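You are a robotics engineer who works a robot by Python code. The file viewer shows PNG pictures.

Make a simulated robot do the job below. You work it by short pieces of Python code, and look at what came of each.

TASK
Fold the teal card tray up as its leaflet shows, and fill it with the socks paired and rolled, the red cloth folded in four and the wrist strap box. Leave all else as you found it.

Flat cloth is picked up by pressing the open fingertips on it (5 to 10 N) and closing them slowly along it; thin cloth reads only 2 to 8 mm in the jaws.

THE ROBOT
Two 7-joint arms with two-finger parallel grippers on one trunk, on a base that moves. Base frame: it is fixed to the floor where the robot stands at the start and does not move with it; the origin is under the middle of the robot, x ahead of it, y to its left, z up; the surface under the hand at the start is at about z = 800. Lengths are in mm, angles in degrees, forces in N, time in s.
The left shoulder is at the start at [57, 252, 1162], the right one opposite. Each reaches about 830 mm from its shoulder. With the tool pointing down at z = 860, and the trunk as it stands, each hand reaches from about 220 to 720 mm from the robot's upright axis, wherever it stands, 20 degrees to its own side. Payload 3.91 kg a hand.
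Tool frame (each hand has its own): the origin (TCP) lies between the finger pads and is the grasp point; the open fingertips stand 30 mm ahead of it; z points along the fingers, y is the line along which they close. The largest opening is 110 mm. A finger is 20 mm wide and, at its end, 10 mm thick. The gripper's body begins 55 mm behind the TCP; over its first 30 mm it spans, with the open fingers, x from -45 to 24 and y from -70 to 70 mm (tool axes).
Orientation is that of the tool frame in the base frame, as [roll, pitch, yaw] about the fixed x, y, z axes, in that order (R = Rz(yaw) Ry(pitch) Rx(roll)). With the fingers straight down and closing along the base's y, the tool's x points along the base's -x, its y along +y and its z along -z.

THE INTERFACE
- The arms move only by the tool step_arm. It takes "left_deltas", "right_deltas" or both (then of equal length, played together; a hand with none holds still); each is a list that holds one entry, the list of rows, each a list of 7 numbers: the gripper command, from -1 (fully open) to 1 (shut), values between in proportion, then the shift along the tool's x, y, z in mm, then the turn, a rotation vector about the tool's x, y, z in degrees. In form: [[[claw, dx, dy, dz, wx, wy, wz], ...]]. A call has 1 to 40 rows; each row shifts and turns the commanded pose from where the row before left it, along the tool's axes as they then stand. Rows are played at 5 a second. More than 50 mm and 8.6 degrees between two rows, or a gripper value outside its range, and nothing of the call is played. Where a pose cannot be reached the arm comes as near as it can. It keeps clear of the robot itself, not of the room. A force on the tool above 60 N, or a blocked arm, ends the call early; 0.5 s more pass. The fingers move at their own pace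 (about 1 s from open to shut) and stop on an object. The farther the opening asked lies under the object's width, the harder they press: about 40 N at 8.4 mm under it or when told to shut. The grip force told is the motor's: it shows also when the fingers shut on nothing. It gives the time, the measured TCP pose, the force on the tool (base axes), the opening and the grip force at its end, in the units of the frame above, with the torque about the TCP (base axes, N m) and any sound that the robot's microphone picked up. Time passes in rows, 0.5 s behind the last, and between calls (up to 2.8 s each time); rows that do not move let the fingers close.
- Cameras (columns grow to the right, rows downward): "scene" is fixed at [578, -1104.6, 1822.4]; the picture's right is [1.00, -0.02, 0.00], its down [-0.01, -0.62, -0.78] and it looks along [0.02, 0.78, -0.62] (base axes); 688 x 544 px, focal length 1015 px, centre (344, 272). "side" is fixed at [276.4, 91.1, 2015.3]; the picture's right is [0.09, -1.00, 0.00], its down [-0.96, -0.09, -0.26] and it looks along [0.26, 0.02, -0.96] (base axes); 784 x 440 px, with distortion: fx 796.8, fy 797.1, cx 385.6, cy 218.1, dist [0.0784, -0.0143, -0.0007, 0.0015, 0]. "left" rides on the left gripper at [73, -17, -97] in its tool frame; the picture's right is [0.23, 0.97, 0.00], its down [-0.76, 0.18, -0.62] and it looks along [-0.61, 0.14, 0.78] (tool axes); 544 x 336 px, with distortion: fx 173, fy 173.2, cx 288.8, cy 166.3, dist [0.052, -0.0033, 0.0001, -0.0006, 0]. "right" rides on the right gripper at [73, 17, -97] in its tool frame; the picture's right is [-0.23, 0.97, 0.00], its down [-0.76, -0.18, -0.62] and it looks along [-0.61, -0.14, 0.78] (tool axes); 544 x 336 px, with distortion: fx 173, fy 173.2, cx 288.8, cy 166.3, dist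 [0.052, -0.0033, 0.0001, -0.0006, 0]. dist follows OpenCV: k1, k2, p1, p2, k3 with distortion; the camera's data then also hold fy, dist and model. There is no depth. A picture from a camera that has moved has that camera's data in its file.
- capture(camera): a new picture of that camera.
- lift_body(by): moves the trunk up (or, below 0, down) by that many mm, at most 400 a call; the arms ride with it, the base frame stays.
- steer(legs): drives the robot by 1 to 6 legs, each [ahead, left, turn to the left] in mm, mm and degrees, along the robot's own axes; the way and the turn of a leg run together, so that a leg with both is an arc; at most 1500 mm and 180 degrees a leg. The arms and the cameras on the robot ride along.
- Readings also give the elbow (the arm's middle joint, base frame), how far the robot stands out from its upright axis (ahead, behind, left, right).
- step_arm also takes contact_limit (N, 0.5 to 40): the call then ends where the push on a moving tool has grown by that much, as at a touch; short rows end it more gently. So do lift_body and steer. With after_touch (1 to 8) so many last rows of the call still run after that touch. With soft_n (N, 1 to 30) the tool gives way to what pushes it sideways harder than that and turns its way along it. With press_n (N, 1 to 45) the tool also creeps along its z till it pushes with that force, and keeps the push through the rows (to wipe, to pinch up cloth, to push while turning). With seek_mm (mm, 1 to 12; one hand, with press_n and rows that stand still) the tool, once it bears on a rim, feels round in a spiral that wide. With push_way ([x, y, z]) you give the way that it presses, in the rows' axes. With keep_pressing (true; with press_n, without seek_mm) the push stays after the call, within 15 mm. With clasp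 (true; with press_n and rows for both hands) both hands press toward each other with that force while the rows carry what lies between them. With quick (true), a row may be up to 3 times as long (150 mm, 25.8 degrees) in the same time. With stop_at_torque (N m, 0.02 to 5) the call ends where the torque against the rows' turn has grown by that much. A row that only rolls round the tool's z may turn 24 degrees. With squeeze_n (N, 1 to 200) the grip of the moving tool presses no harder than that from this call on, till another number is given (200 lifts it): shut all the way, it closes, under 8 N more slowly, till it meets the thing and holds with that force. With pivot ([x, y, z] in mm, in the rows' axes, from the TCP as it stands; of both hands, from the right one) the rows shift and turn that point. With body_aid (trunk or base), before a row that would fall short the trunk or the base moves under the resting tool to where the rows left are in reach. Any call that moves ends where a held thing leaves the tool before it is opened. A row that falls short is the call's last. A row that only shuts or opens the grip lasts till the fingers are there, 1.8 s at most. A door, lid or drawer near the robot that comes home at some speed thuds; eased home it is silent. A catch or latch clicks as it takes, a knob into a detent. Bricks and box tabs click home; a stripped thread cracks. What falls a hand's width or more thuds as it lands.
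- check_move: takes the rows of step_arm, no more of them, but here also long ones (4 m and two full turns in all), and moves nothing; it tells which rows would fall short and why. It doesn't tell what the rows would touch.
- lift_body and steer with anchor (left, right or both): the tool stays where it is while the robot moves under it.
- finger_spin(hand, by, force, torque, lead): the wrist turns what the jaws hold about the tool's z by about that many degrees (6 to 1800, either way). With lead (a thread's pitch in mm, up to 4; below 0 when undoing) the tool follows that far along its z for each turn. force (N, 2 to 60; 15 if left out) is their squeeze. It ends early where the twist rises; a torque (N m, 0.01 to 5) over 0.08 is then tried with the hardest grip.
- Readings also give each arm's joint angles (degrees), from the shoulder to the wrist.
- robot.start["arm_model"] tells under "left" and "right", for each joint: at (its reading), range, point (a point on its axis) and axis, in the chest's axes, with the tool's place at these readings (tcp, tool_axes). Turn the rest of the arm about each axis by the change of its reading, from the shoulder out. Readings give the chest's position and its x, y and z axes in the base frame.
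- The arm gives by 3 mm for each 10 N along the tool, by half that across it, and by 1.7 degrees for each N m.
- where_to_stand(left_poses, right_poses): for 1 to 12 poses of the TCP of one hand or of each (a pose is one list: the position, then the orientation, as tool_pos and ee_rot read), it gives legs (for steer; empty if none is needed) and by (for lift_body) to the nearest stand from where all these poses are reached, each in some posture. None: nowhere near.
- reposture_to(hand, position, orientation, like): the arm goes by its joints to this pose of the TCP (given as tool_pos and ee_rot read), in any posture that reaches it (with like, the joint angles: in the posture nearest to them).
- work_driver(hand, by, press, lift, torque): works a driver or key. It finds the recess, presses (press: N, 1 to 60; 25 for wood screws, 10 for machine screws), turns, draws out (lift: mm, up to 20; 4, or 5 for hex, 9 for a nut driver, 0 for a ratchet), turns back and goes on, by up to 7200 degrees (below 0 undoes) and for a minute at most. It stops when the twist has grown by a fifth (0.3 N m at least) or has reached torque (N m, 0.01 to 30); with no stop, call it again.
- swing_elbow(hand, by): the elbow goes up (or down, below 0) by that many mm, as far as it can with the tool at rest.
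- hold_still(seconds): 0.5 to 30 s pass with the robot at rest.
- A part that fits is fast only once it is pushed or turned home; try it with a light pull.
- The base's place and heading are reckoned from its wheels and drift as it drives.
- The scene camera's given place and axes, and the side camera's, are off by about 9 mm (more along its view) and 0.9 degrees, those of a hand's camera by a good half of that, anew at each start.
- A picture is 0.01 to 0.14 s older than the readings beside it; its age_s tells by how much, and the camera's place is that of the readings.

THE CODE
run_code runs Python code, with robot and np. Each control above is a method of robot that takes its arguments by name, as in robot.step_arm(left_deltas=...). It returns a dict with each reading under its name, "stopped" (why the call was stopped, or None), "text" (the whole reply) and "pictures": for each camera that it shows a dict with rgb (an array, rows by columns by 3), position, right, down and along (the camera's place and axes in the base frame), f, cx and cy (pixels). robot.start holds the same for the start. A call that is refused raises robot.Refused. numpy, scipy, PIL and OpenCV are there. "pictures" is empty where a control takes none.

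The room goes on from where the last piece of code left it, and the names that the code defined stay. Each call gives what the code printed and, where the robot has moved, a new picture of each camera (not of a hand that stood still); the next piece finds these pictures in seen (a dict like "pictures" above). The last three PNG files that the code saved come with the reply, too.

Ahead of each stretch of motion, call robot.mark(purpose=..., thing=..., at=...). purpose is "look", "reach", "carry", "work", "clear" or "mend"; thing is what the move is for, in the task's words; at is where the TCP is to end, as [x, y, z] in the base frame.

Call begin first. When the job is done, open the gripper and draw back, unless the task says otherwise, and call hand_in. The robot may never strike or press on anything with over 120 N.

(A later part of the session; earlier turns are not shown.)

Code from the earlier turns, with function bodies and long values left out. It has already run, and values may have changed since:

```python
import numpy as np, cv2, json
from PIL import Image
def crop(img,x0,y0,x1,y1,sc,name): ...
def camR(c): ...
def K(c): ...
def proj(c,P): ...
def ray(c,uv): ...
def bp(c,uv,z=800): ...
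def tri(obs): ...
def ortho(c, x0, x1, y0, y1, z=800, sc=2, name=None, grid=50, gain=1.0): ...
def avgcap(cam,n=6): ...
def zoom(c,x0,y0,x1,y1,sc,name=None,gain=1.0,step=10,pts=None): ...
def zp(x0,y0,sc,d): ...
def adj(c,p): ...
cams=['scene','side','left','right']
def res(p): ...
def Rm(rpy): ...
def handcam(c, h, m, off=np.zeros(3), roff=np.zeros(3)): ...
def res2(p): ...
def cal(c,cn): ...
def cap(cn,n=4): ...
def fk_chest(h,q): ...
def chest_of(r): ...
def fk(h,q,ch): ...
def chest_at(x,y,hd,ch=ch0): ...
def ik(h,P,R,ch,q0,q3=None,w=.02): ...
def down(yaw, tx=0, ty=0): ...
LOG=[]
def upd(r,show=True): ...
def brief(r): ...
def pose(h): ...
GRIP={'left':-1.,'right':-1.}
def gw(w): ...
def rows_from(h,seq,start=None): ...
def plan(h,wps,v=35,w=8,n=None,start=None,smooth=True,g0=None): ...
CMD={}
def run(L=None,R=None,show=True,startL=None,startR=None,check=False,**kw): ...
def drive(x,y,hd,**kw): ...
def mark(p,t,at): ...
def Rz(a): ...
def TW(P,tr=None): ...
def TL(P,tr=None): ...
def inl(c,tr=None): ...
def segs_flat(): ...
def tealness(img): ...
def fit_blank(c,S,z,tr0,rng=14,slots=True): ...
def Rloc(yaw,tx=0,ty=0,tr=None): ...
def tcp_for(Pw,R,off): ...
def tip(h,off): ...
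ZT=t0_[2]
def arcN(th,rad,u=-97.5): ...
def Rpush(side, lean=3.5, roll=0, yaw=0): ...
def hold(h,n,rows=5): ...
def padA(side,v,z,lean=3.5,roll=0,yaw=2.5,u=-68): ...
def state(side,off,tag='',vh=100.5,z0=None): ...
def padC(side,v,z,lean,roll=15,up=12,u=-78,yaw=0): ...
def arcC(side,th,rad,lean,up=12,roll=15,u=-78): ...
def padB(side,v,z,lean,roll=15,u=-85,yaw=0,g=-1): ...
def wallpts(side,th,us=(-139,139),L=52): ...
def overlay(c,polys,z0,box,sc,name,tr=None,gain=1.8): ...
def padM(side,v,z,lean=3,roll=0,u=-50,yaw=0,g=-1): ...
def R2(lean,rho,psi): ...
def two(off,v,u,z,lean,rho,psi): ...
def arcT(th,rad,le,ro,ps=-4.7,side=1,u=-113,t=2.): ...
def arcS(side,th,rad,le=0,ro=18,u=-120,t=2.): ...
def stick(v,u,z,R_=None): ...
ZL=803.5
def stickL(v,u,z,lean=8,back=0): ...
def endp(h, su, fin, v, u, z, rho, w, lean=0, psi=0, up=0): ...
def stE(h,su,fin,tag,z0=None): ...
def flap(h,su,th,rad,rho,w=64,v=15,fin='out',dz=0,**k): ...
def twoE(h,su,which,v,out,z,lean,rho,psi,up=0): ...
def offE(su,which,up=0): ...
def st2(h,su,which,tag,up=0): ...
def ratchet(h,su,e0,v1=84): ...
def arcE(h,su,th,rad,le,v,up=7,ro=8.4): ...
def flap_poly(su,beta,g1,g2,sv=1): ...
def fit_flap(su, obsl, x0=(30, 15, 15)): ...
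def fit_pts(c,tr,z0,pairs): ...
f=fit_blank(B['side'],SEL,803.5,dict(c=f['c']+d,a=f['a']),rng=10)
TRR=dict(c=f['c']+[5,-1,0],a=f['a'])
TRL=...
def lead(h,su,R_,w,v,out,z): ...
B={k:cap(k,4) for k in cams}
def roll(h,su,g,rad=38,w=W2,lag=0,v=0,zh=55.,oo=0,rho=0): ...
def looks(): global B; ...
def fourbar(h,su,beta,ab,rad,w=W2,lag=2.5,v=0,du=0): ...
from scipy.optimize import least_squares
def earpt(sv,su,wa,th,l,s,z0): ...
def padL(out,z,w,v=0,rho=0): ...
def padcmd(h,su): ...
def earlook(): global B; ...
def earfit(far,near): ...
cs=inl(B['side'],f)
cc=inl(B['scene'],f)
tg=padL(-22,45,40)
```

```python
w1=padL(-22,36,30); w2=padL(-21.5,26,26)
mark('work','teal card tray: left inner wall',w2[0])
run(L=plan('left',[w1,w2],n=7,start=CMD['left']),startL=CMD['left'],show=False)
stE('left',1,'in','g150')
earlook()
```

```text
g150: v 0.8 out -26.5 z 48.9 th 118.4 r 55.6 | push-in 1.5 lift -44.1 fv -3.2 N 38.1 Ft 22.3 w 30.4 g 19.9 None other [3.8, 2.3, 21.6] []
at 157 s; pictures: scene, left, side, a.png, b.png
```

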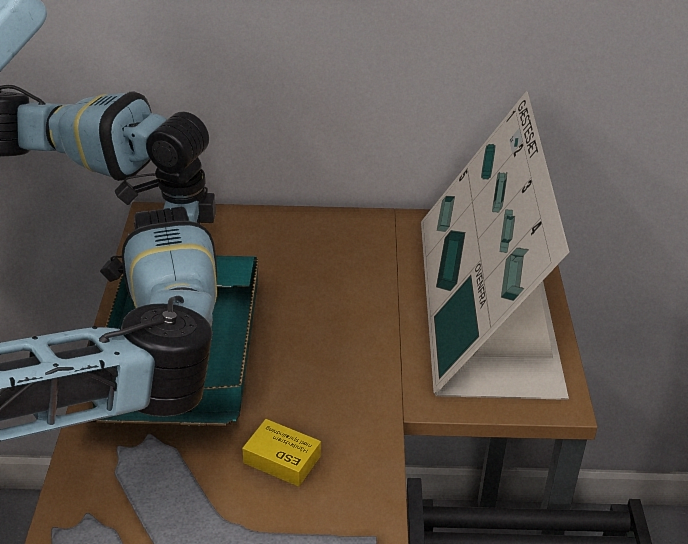

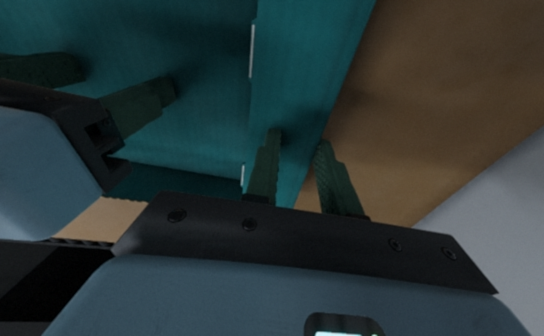

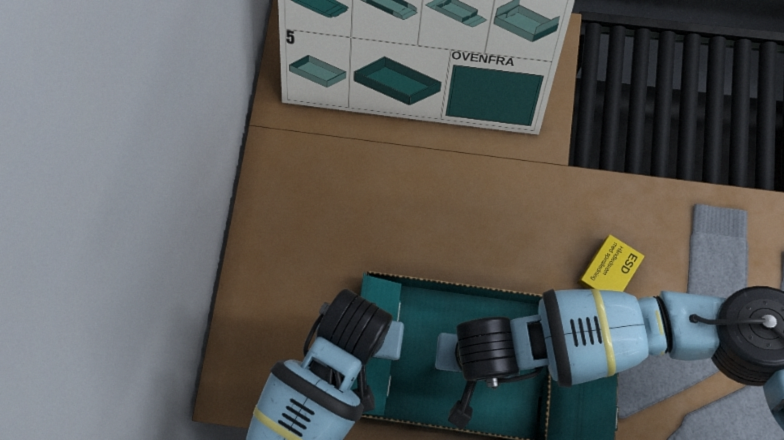

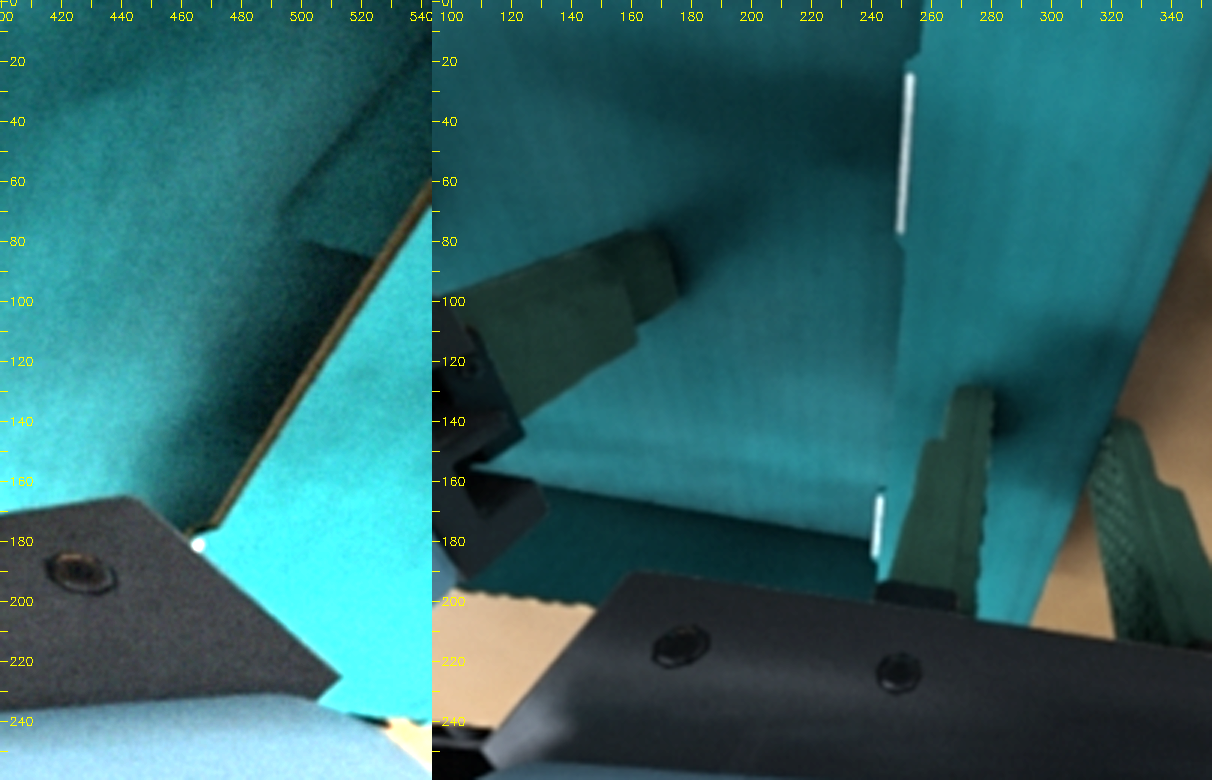

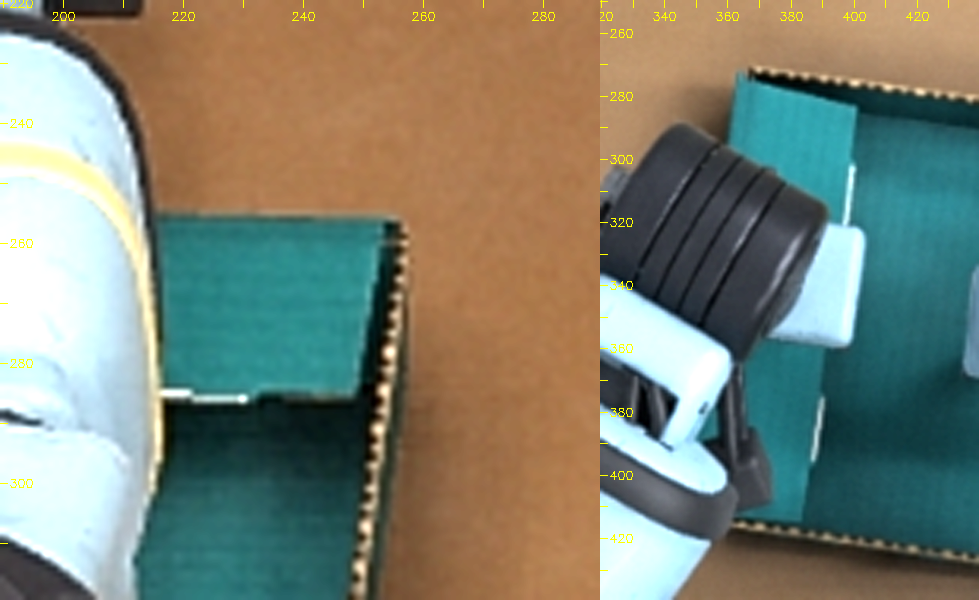

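```python
w1=padL(-22.5,43,46); w2=padL(-10,41.5,46)
mark('mend','teal card tray: left near ear',w2[0])
L=plan('left',[w1],n=3,start=CMD['left'])+plan('left',[w2],n=4,start=w1[:2],g0=w1[2])
run(L=L,startL=CMD['left'],show=False)
stE('left',1,'in','drag')
earlook()
```

```text
drag: v 0.9 out -21.5 z 50.2 th 113.2 r 54.6 | push-in -12.3 lift -13.0 fv -0.3 N 16.8 Ft -6.2 w 47.1 g 7.2 None other [1.2, 1.6, 22.7] []
at 158 s; pictures: scene, left, side, a.png, b.png
```

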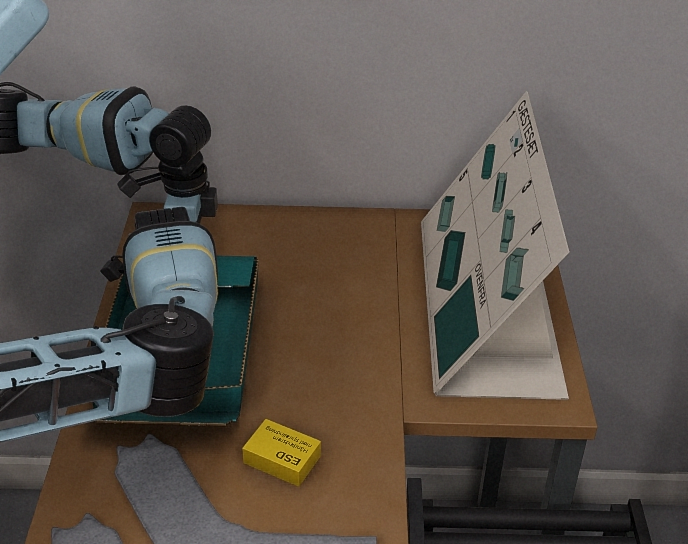

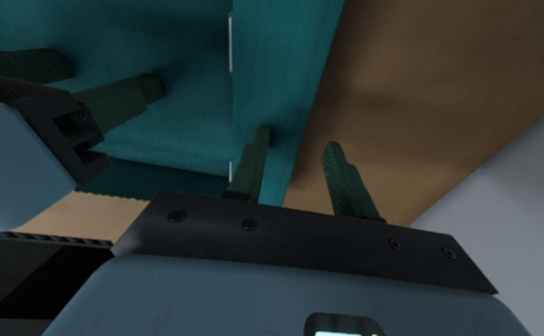

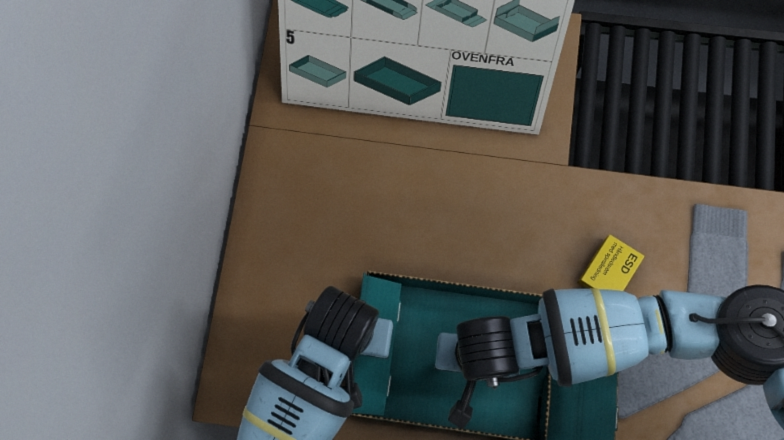

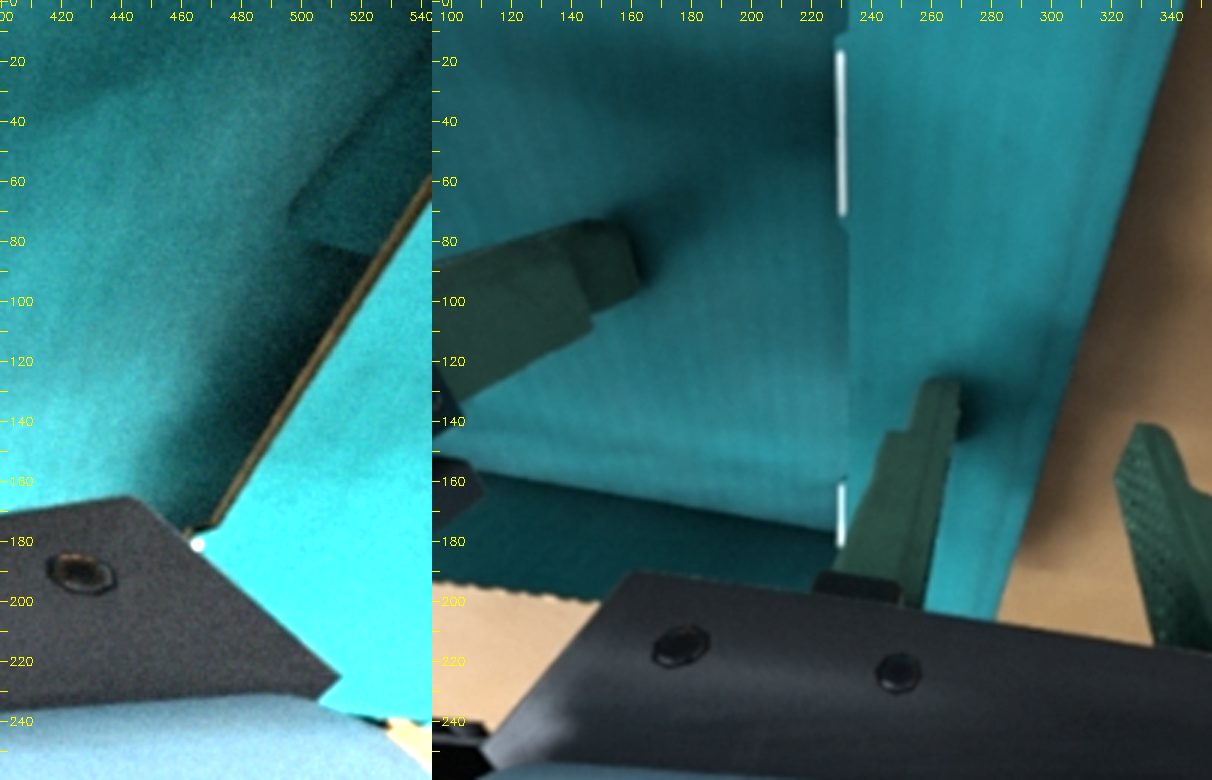

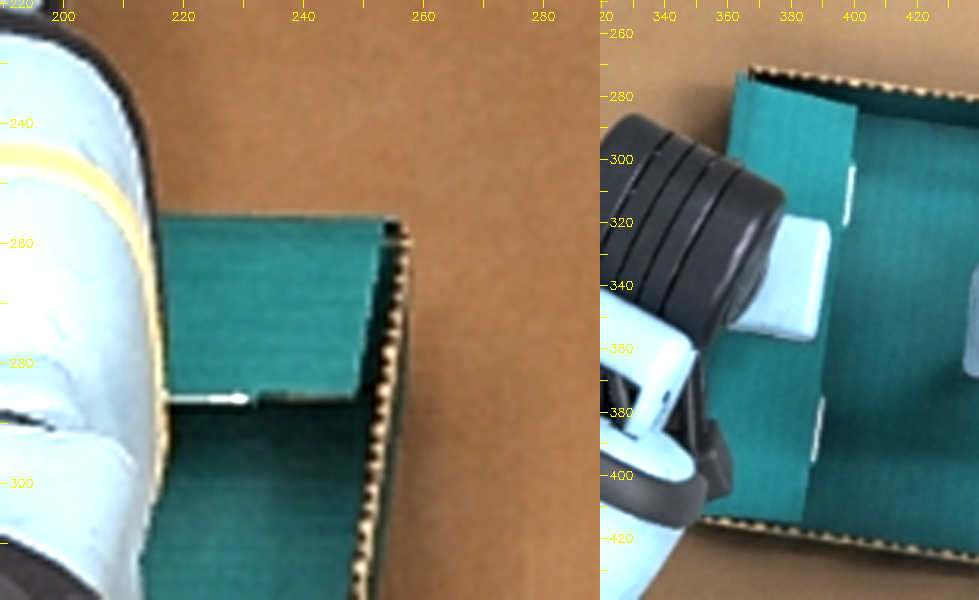

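```python
B={k:cap(k,10) for k in cams}
def gam(c,g=.5,gain=1):
    c=dict(c); c['rgb']=np.clip(255*(c['rgb']/255.*gain)**g,0,255).astype(np.uint8); return c
a=zoom(gam(B['right'],.5,2),420,0,544,200,4.5,None,1)
cr=inl(B['right'],TRR)
def drawp(im,c,P,x0,y0,sc,col=(255,0,0)):
    q=proj(c,P); q=((q-[x0,y0]+.5)*sc).astype(np.int32); cv2.polylines(im,[q],False,col,1)
a2=a.copy()
for wa,th,col in((90,112,(255,0,0)),(94,112,(255,255,0))):
    drawp(a2,cr,[earpt(-1,1,wa,th,l,s,ZT) for l,s in[(x,5) for x in np.linspace(30,96,12)]+[(96,x) for x in np.linspace(5,40,6)]],420,0,4.5,col)
Image.fromarray(np.hstack([a,a2])).save('a.png')
zoom(gam(B['side'],.7,1.5),335,385,445,440,11,'b.png',1)
zoom(gam(B['left'],.7,1.5),150,0,400,120,5,'c.png',1)
cs=inl(B['side'],f); cc=inl(B['scene'],f)
print(TL(bp(B['side'],np.array([[355,412],[438,424],[400,276],[438,281]]),800.5+54.5),f).round(1))
for nm,a_,b_ in(('inner corner',(400.5,283),(248.5,286)),('strip corner',(363.5,272.5),(255.5,255.5)),('wall corner',(367,271),(257.5,257))):
    p_,e_=tri([(cs,np.array([a_],float)),(cc,np.array([b_],float))]); print(nm,(p_-[0,0,800.5]).round(1),np.round(e_,1))
```

```text
[[-97.  126.9 855. ]
 [-97.1   9.8 855. ]
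 [103.   89.5 855. ]
 [103.1  33.4 855. ]]
inner corner [95.  87.5 40. ] [0.4 0.4]
strip corner [101.  143.4  55.9] [0.3 0.3]
wall corner [104.1 138.6  56.5] [0.7 0.7]
at 158 s; pictures: a.png, b.png, c.png
```

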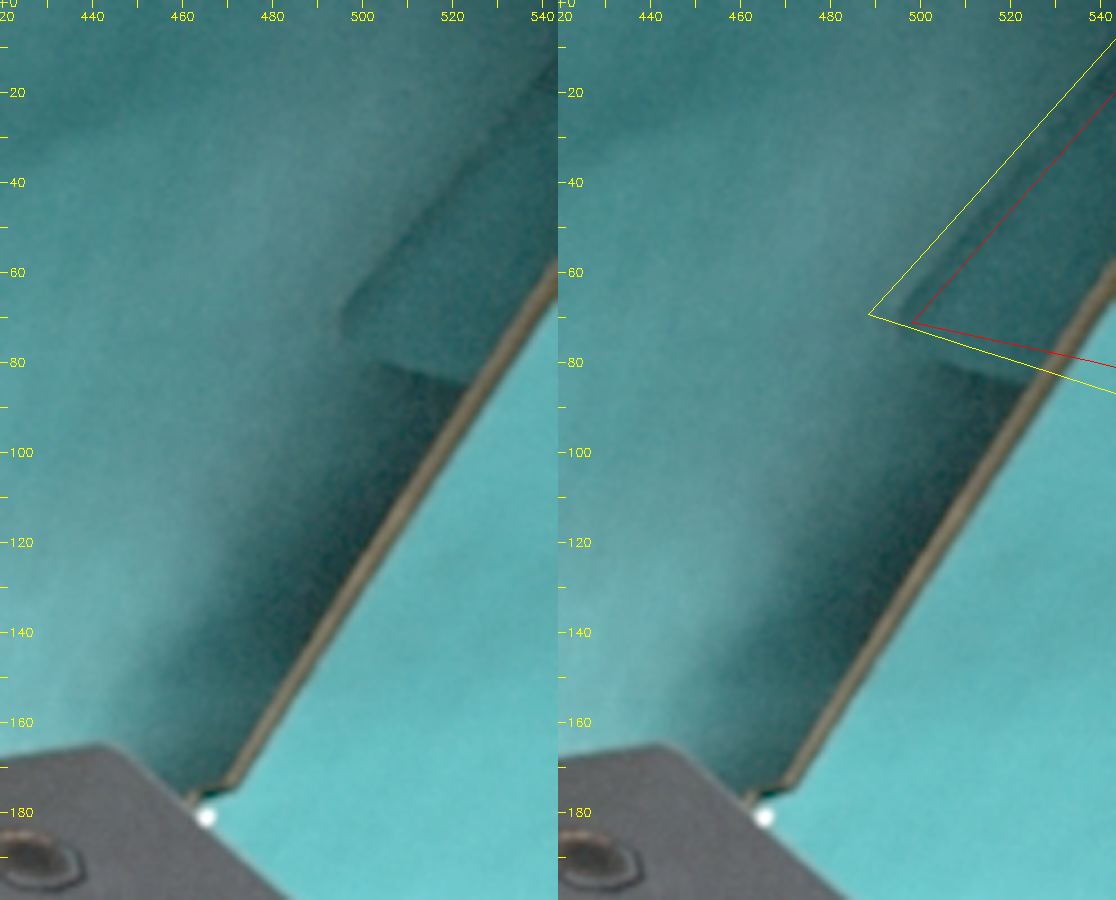

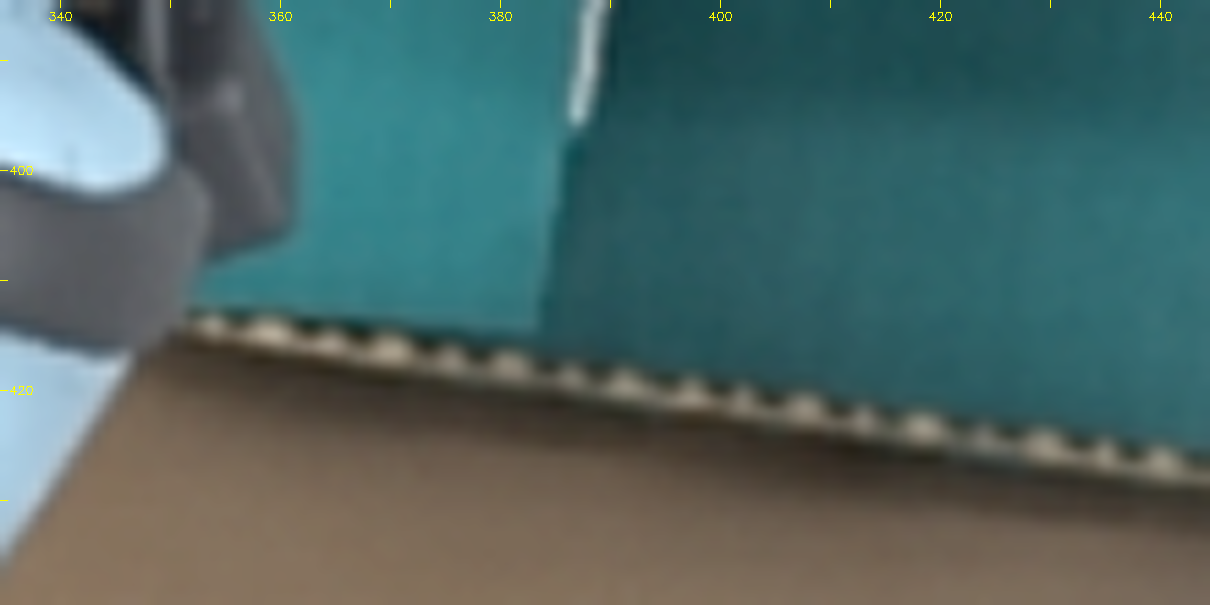

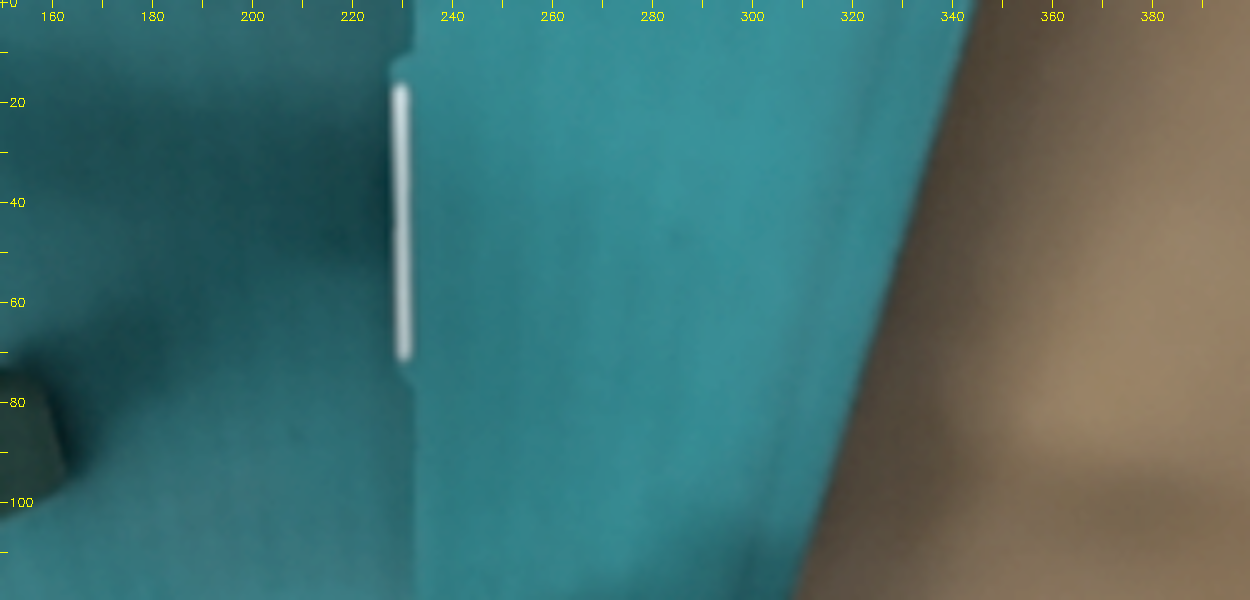

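```python
w1=padL(-19,46,46); w2=padL(-21,56.5,46)
mark('mend','teal card tray: left near ear',w2[0])
run(L=plan('left',[w1,w2],n=6,start=CMD['left']),startL=CMD['left'],show=False)
stE('left',1,'in','up')
earlook()
```

```text
up: v -0.7 out -22.8 z 57.6 th 111.6 r 62.0 | push-in 0.6 lift -1.4 fv -0.3 N 1.1 Ft 1.1 w 45.5 g 0.1 None other [0.1, -1.7, 22.1] []
at 160 s; pictures: scene, left, side, a.png, b.png
```

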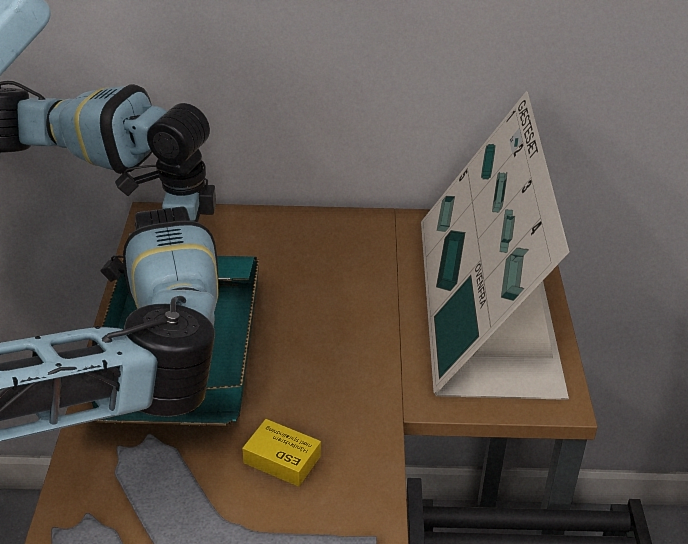

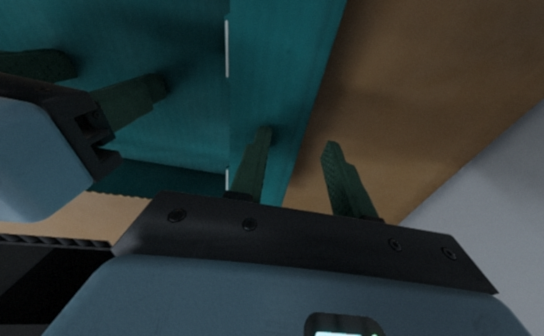

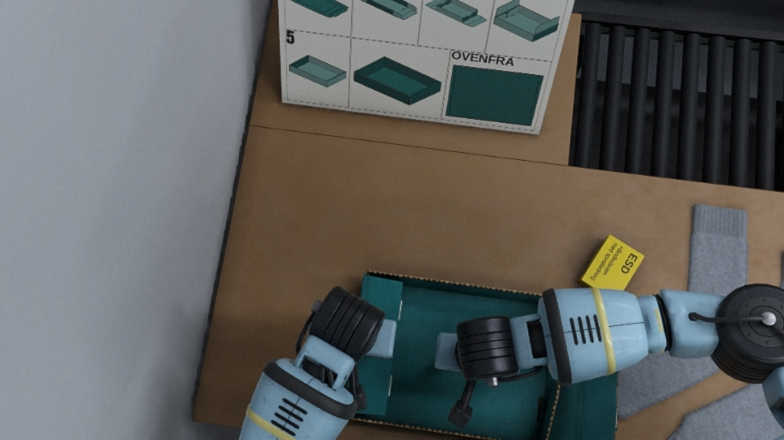

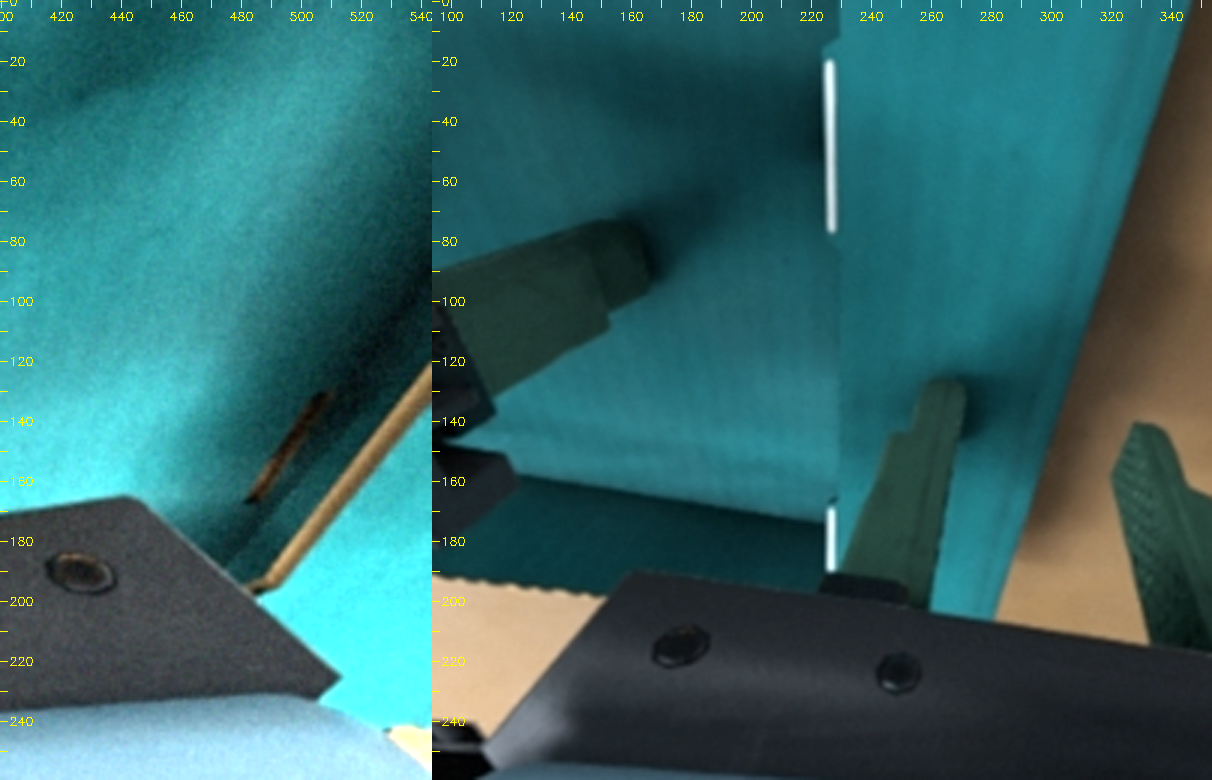

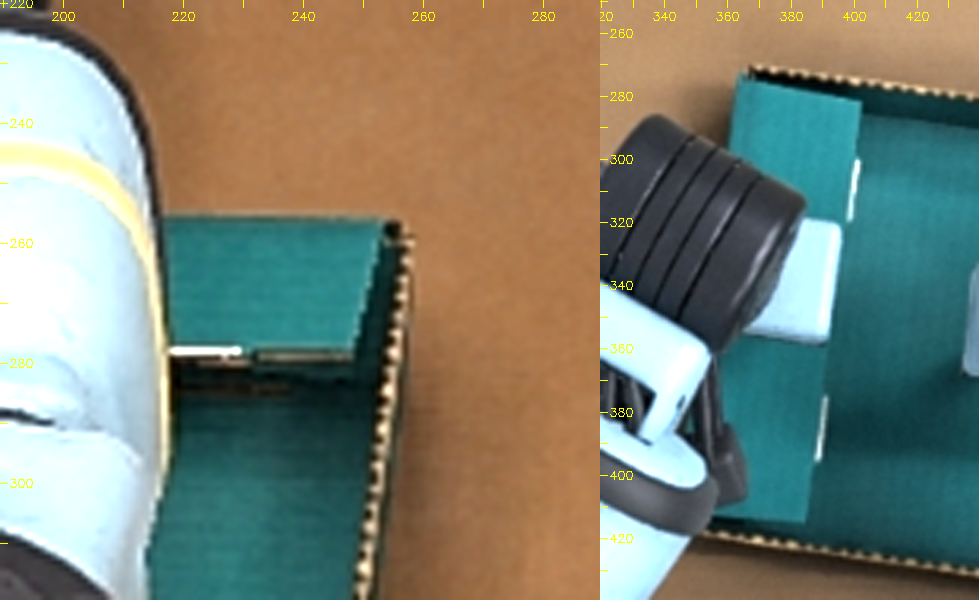

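```python
B['right']=cap('right',12)
a=zoom(gam(B['right'],.5,2),420,0,544,200,4.5,None,1)
cr=inl(B['right'],TRR); a2=a.copy()
for sv in(1,-1):
  for wa,th,col in((87,90,(255,0,0)),(87,100,(255,255,0))):
    drawp(a2,cr,[earpt(sv,1,wa,th,l,s,ZT) for l,s in[(x,5) for x in np.linspace(30,96,12)]+[(96,x) for x in np.linspace(5,40,6)]],420,0,4.5,col)
drawp(a2,cr,[[v,135.4,ZT+3] for v in np.linspace(35,71,5)],420,0,4.5,(255,255,255))
Image.fromarray(np.hstack([a,a2])).save('a.png')
print(TL(bp(B['side'],np.array([[360,418],[438,429],[400,276],[438,281]]),800.5+54.5),f).round(1))
```

```text
[[-104.   118.8  855. ]
 [-103.7    9.1  855. ]
 [ 103.    89.5  855. ]
 [ 103.1   33.4  855. ]]
at 160 s; pictures: a.png
```

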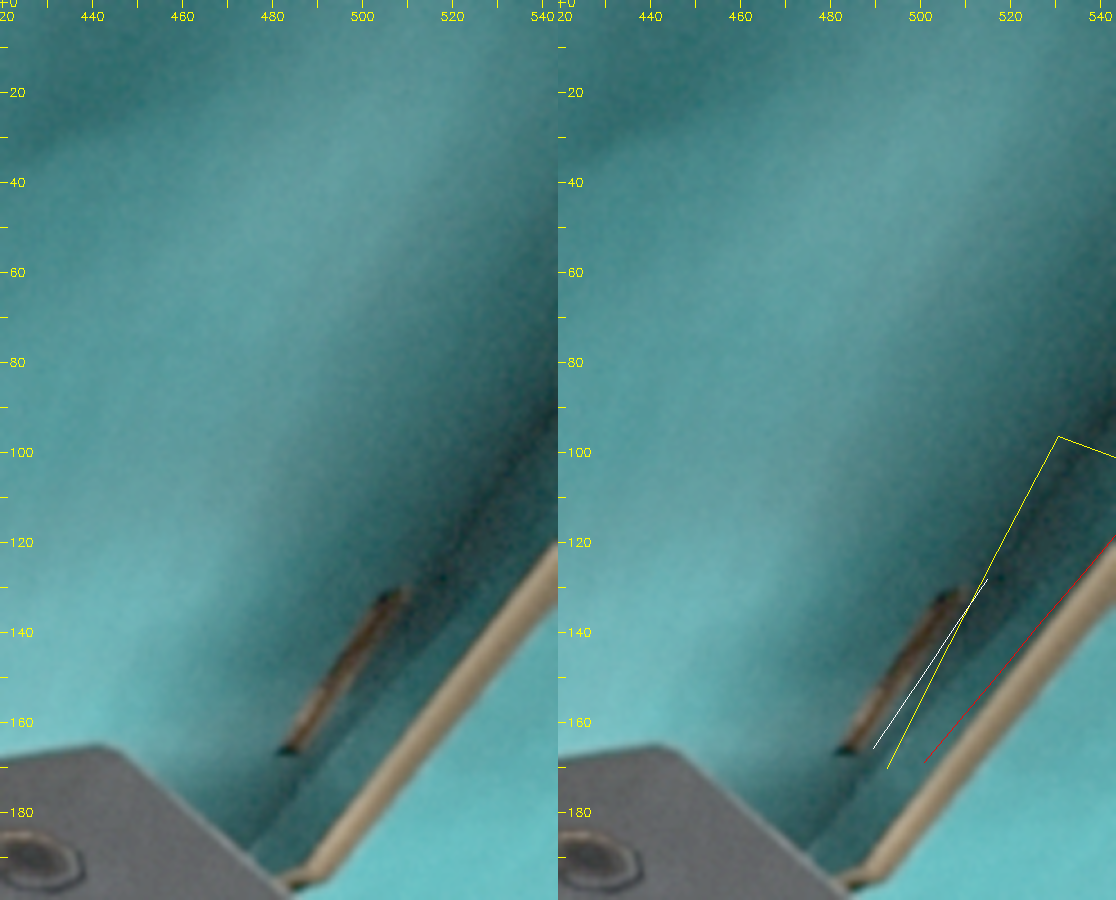

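```python
w1=padL(-22.5,46,38); w2=padL(-23,36,31); w3=padL(-21,26,27)
mark('work','teal card tray: left inner wall',w3[0])
run(L=plan('left',[w1,w2,w3],n=7,start=CMD['left']),startL=CMD['left'],show=False,contact_limit=16)
stE('left',1,'in','g150')
earlook()
```

```text
g150: v 0.4 out -23.8 z 30.5 th 128.0 r 38.7 | push-in -1.9 lift -6.3 fv 0.4 N 6.1 Ft 2.4 w 26.9 g 1.1 None other [0.6, -0.9, 22.4] []
at 162 s; pictures: scene, left, side, a.png, b.png
```

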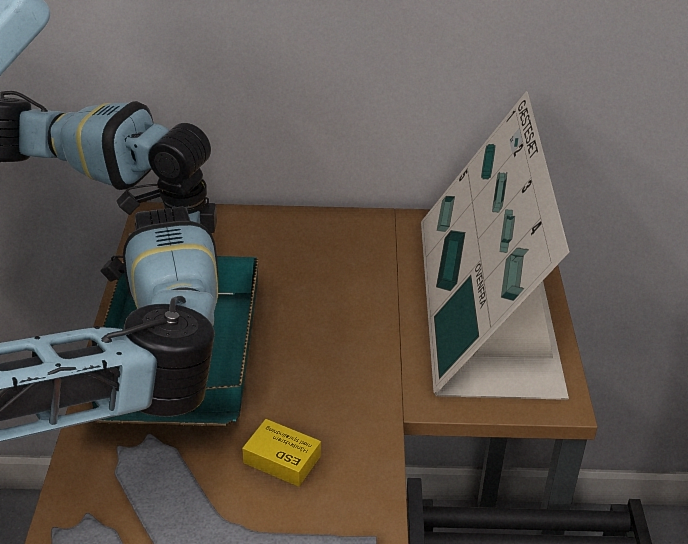

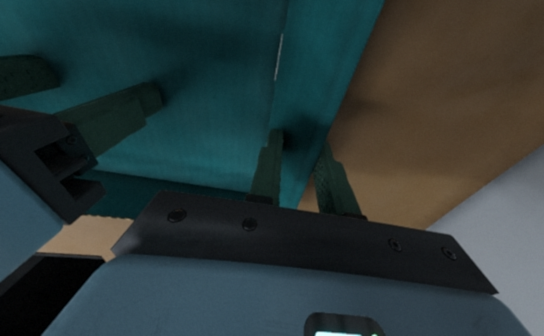

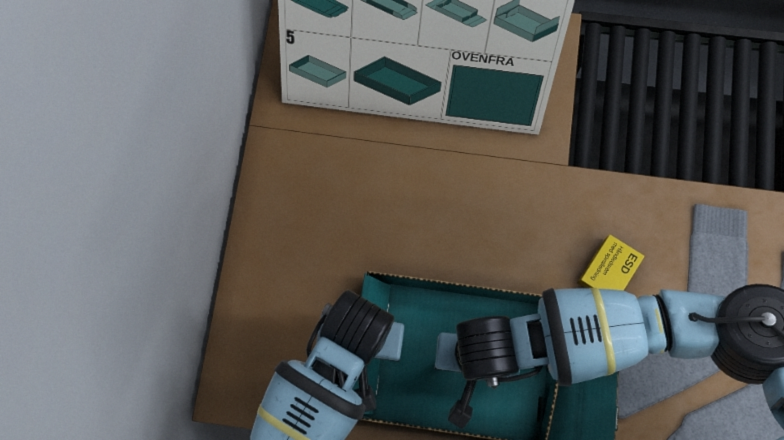

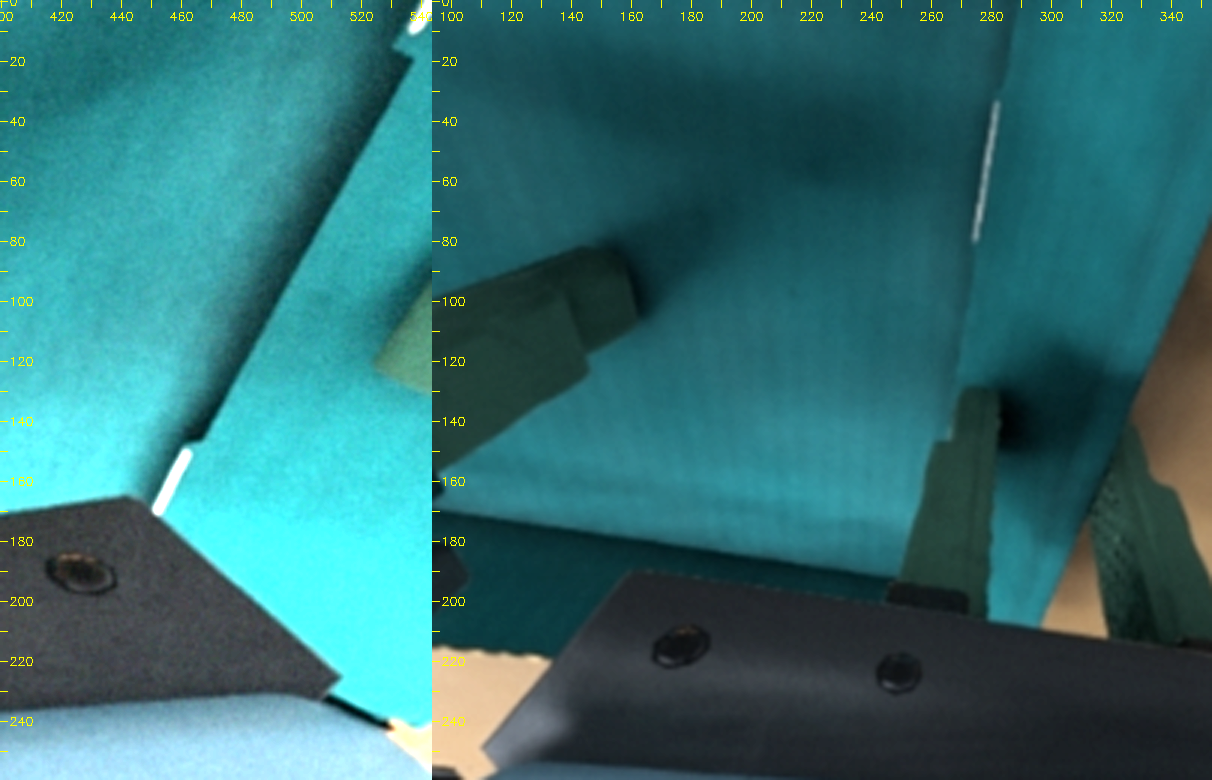

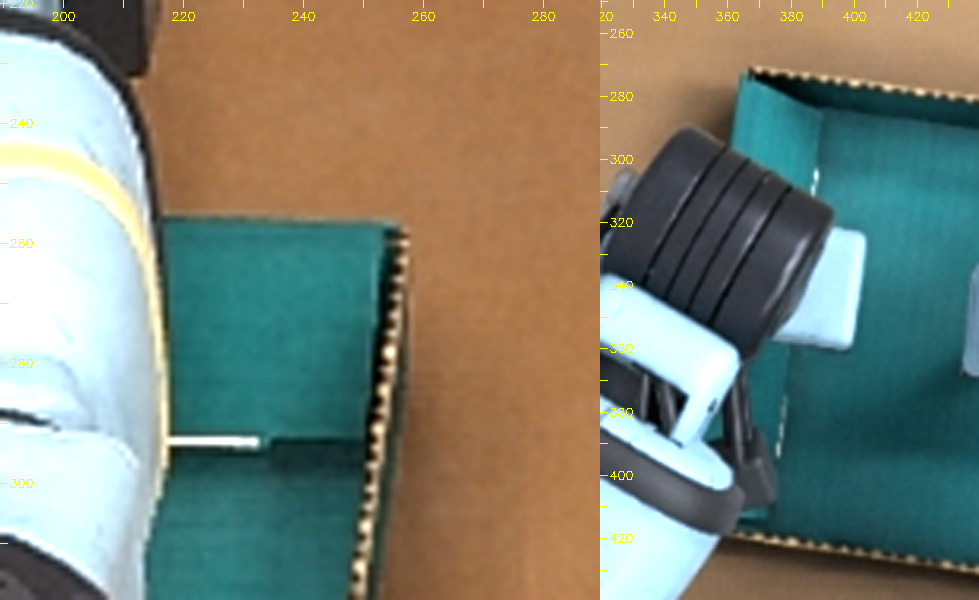

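```python
w1=padL(-14.5,19,19); w2=padL(-8,17,10.5); w2=(w2[0],w2[1],1.0)
mark('work','teal card tray: left inner wall',w2[0])
L=plan('left',[w1],n=3,start=CMD['left'])+[((w1[0]+w2[0])/2,w1[1],gw(14.5)),w2,w2]
run(L=L,startL=CMD['left'],show=False,squeeze_n=15)
stE('left',1,'in','pinch'); print(LOG[-1])
earlook()
```

```text
pinch: v 0.3 out -17.9 z 24.7 th 126.0 r 30.5 | push-in -3.3 lift -14.1 fv -0.6 N 13.4 Ft 5.6 w 20.5 g 12.1 None other [1.3, 0.4, 22.1] []
time_s: 163.4
left_tool_pos: [399.1, 145.3, 858.1]
left_ee_rot: [-179.6, 0.3, 177.1]
left_wrist_force: [-0.8, -3.3, 14.1]
left_torque: [-0.33, 0.25, 0.01]
left_gripper_width: 20.5
left_gripper_force: 12.1
left_joint angles: [81.6, 39.3, -63.0, 92.6, 66.0, -95.4, 21.2]
left_elbow: [108.1, 249.0, 1029.1]
right_tool_pos: [392.6, -21.7, 830.9]
right_ee_rot: [-179.8, 0.1, 177.8]
right_wrist_force: [1.3, 0.4, 22.1]
right_still pressing with: 22
right_torque: [-0.2, -0.01, -0.02]
right_gripper_width: 60.7
right_gripper_force: 0.1
right_joint angles: [99.2, -2.9, -96.5, 74.8, -102.9, 81.0, -76.1]
right_elbow: [426.0, -321.0, 1076.0]
left joints allow a turn about the tool's z of: [190.0, -160.0]
trunk travel left (down, up): [-425.0, 89.0]
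robot x, y, heading: [2.5, -275.9, 22.3]
stands out: [570.0, 280.0, 520.0, 310.0]
chest position: [34.6, -259.6, 1172.3]
chest axes: [[0.8468, 0.3442, -0.4056], [-0.3762, 0.9265, 0.0008], [0.376, 0.1519, 0.9141]]
stops so far: 2, the hardest at 90 N
at 163 s; pictures: scene, left, side, a.png, b.png
```

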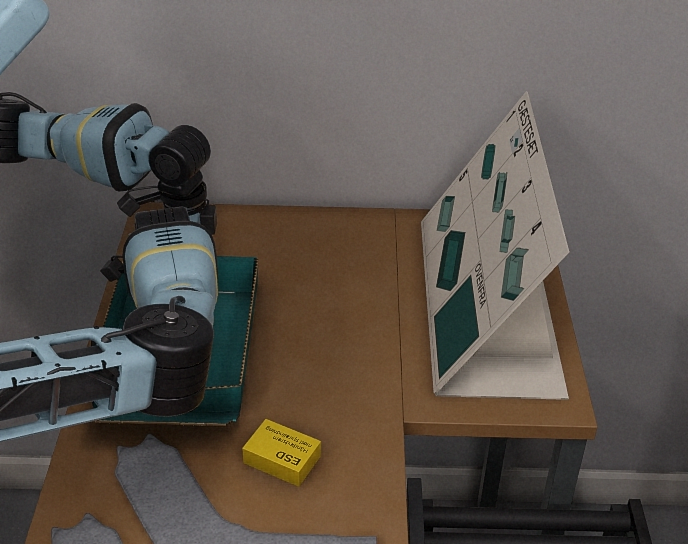

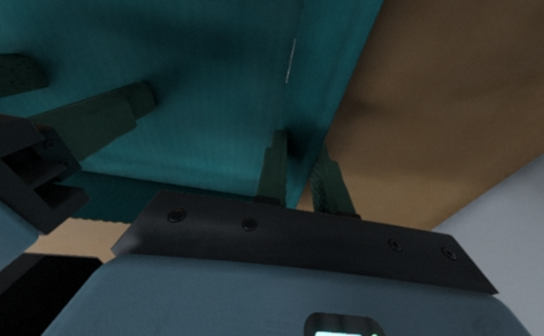

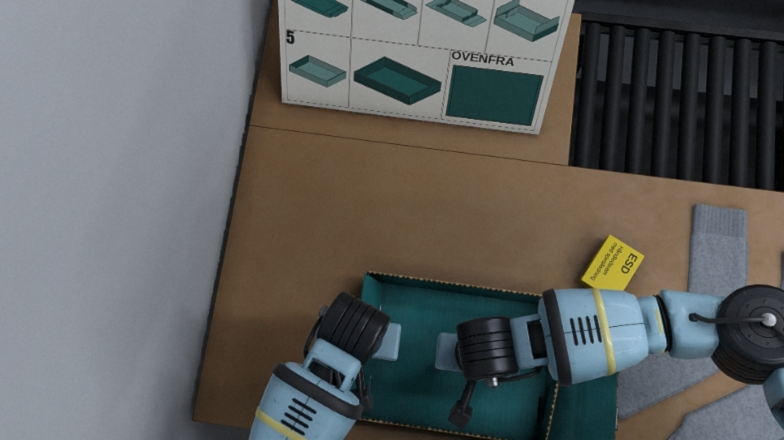

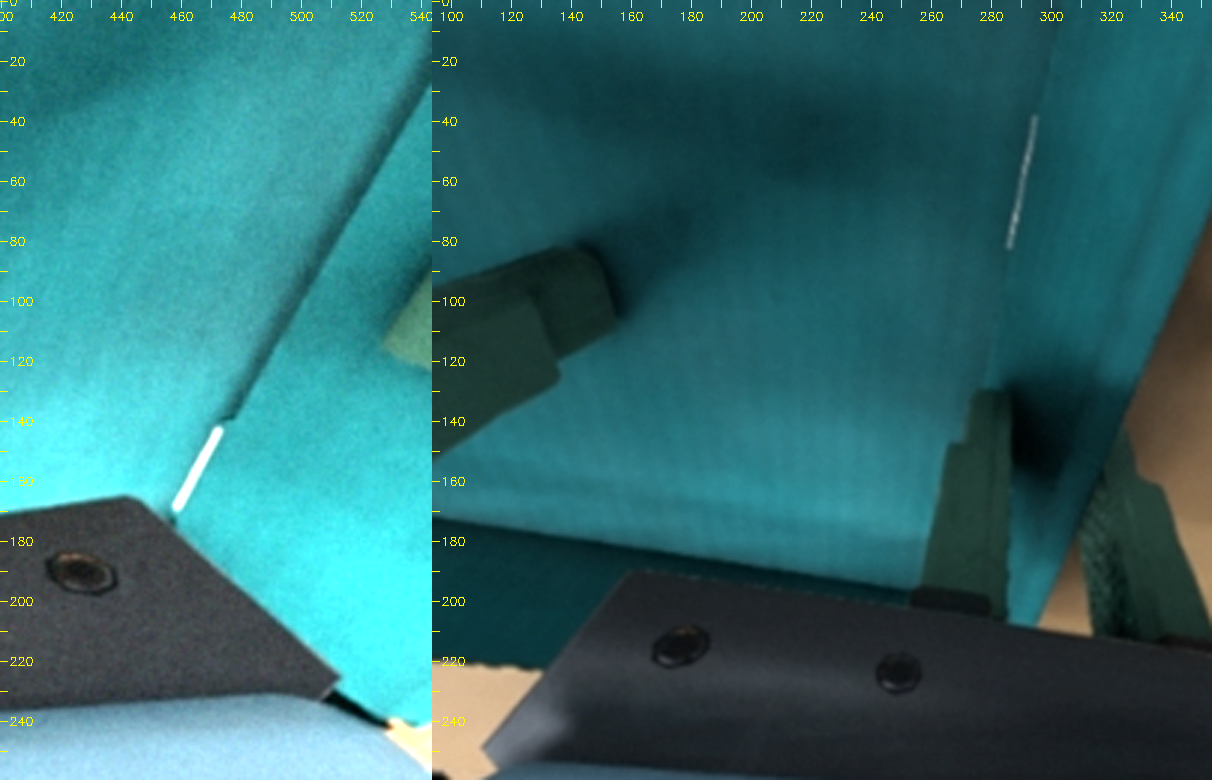

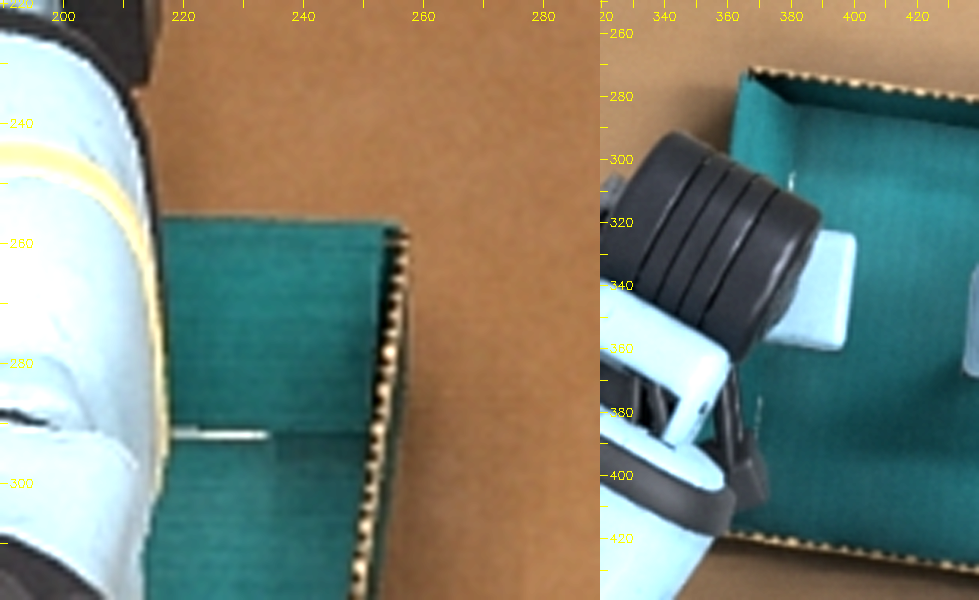

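```python
w2=padL(-8.5,26.5,10.5); w2=(w2[0],w2[1],1.0)
mark('work','teal card tray: left inner wall',w2[0])
L=plan('left',[w2],n=2,start=CMD['left'])+[w2,w2]
run(L=L,startL=CMD['left'],show=False,squeeze_n=25)
stE('left',1,'in','pinch'); print([l for l in LOG[-1].split('\n') if not l.startswith(('left_','right_','chest','robot','stands','trunk'))])
earlook()
```

```text
pinch: v 0.2 out -16.7 z 25.0 th 123.7 r 30.1 | push-in -1.7 lift 5.1 fv 3.3 N -3.3 Ft -4.3 w 19.6 g 23.8 None other [-1.0, -2.2, 22.5] []
['time_s: 164.3', "left joints allow a turn about the tool's z of: [190.0, -160.0]", 'stops so far: 2, the hardest at 90 N']
at 164 s; pictures: scene, side, a.png, b.png
```

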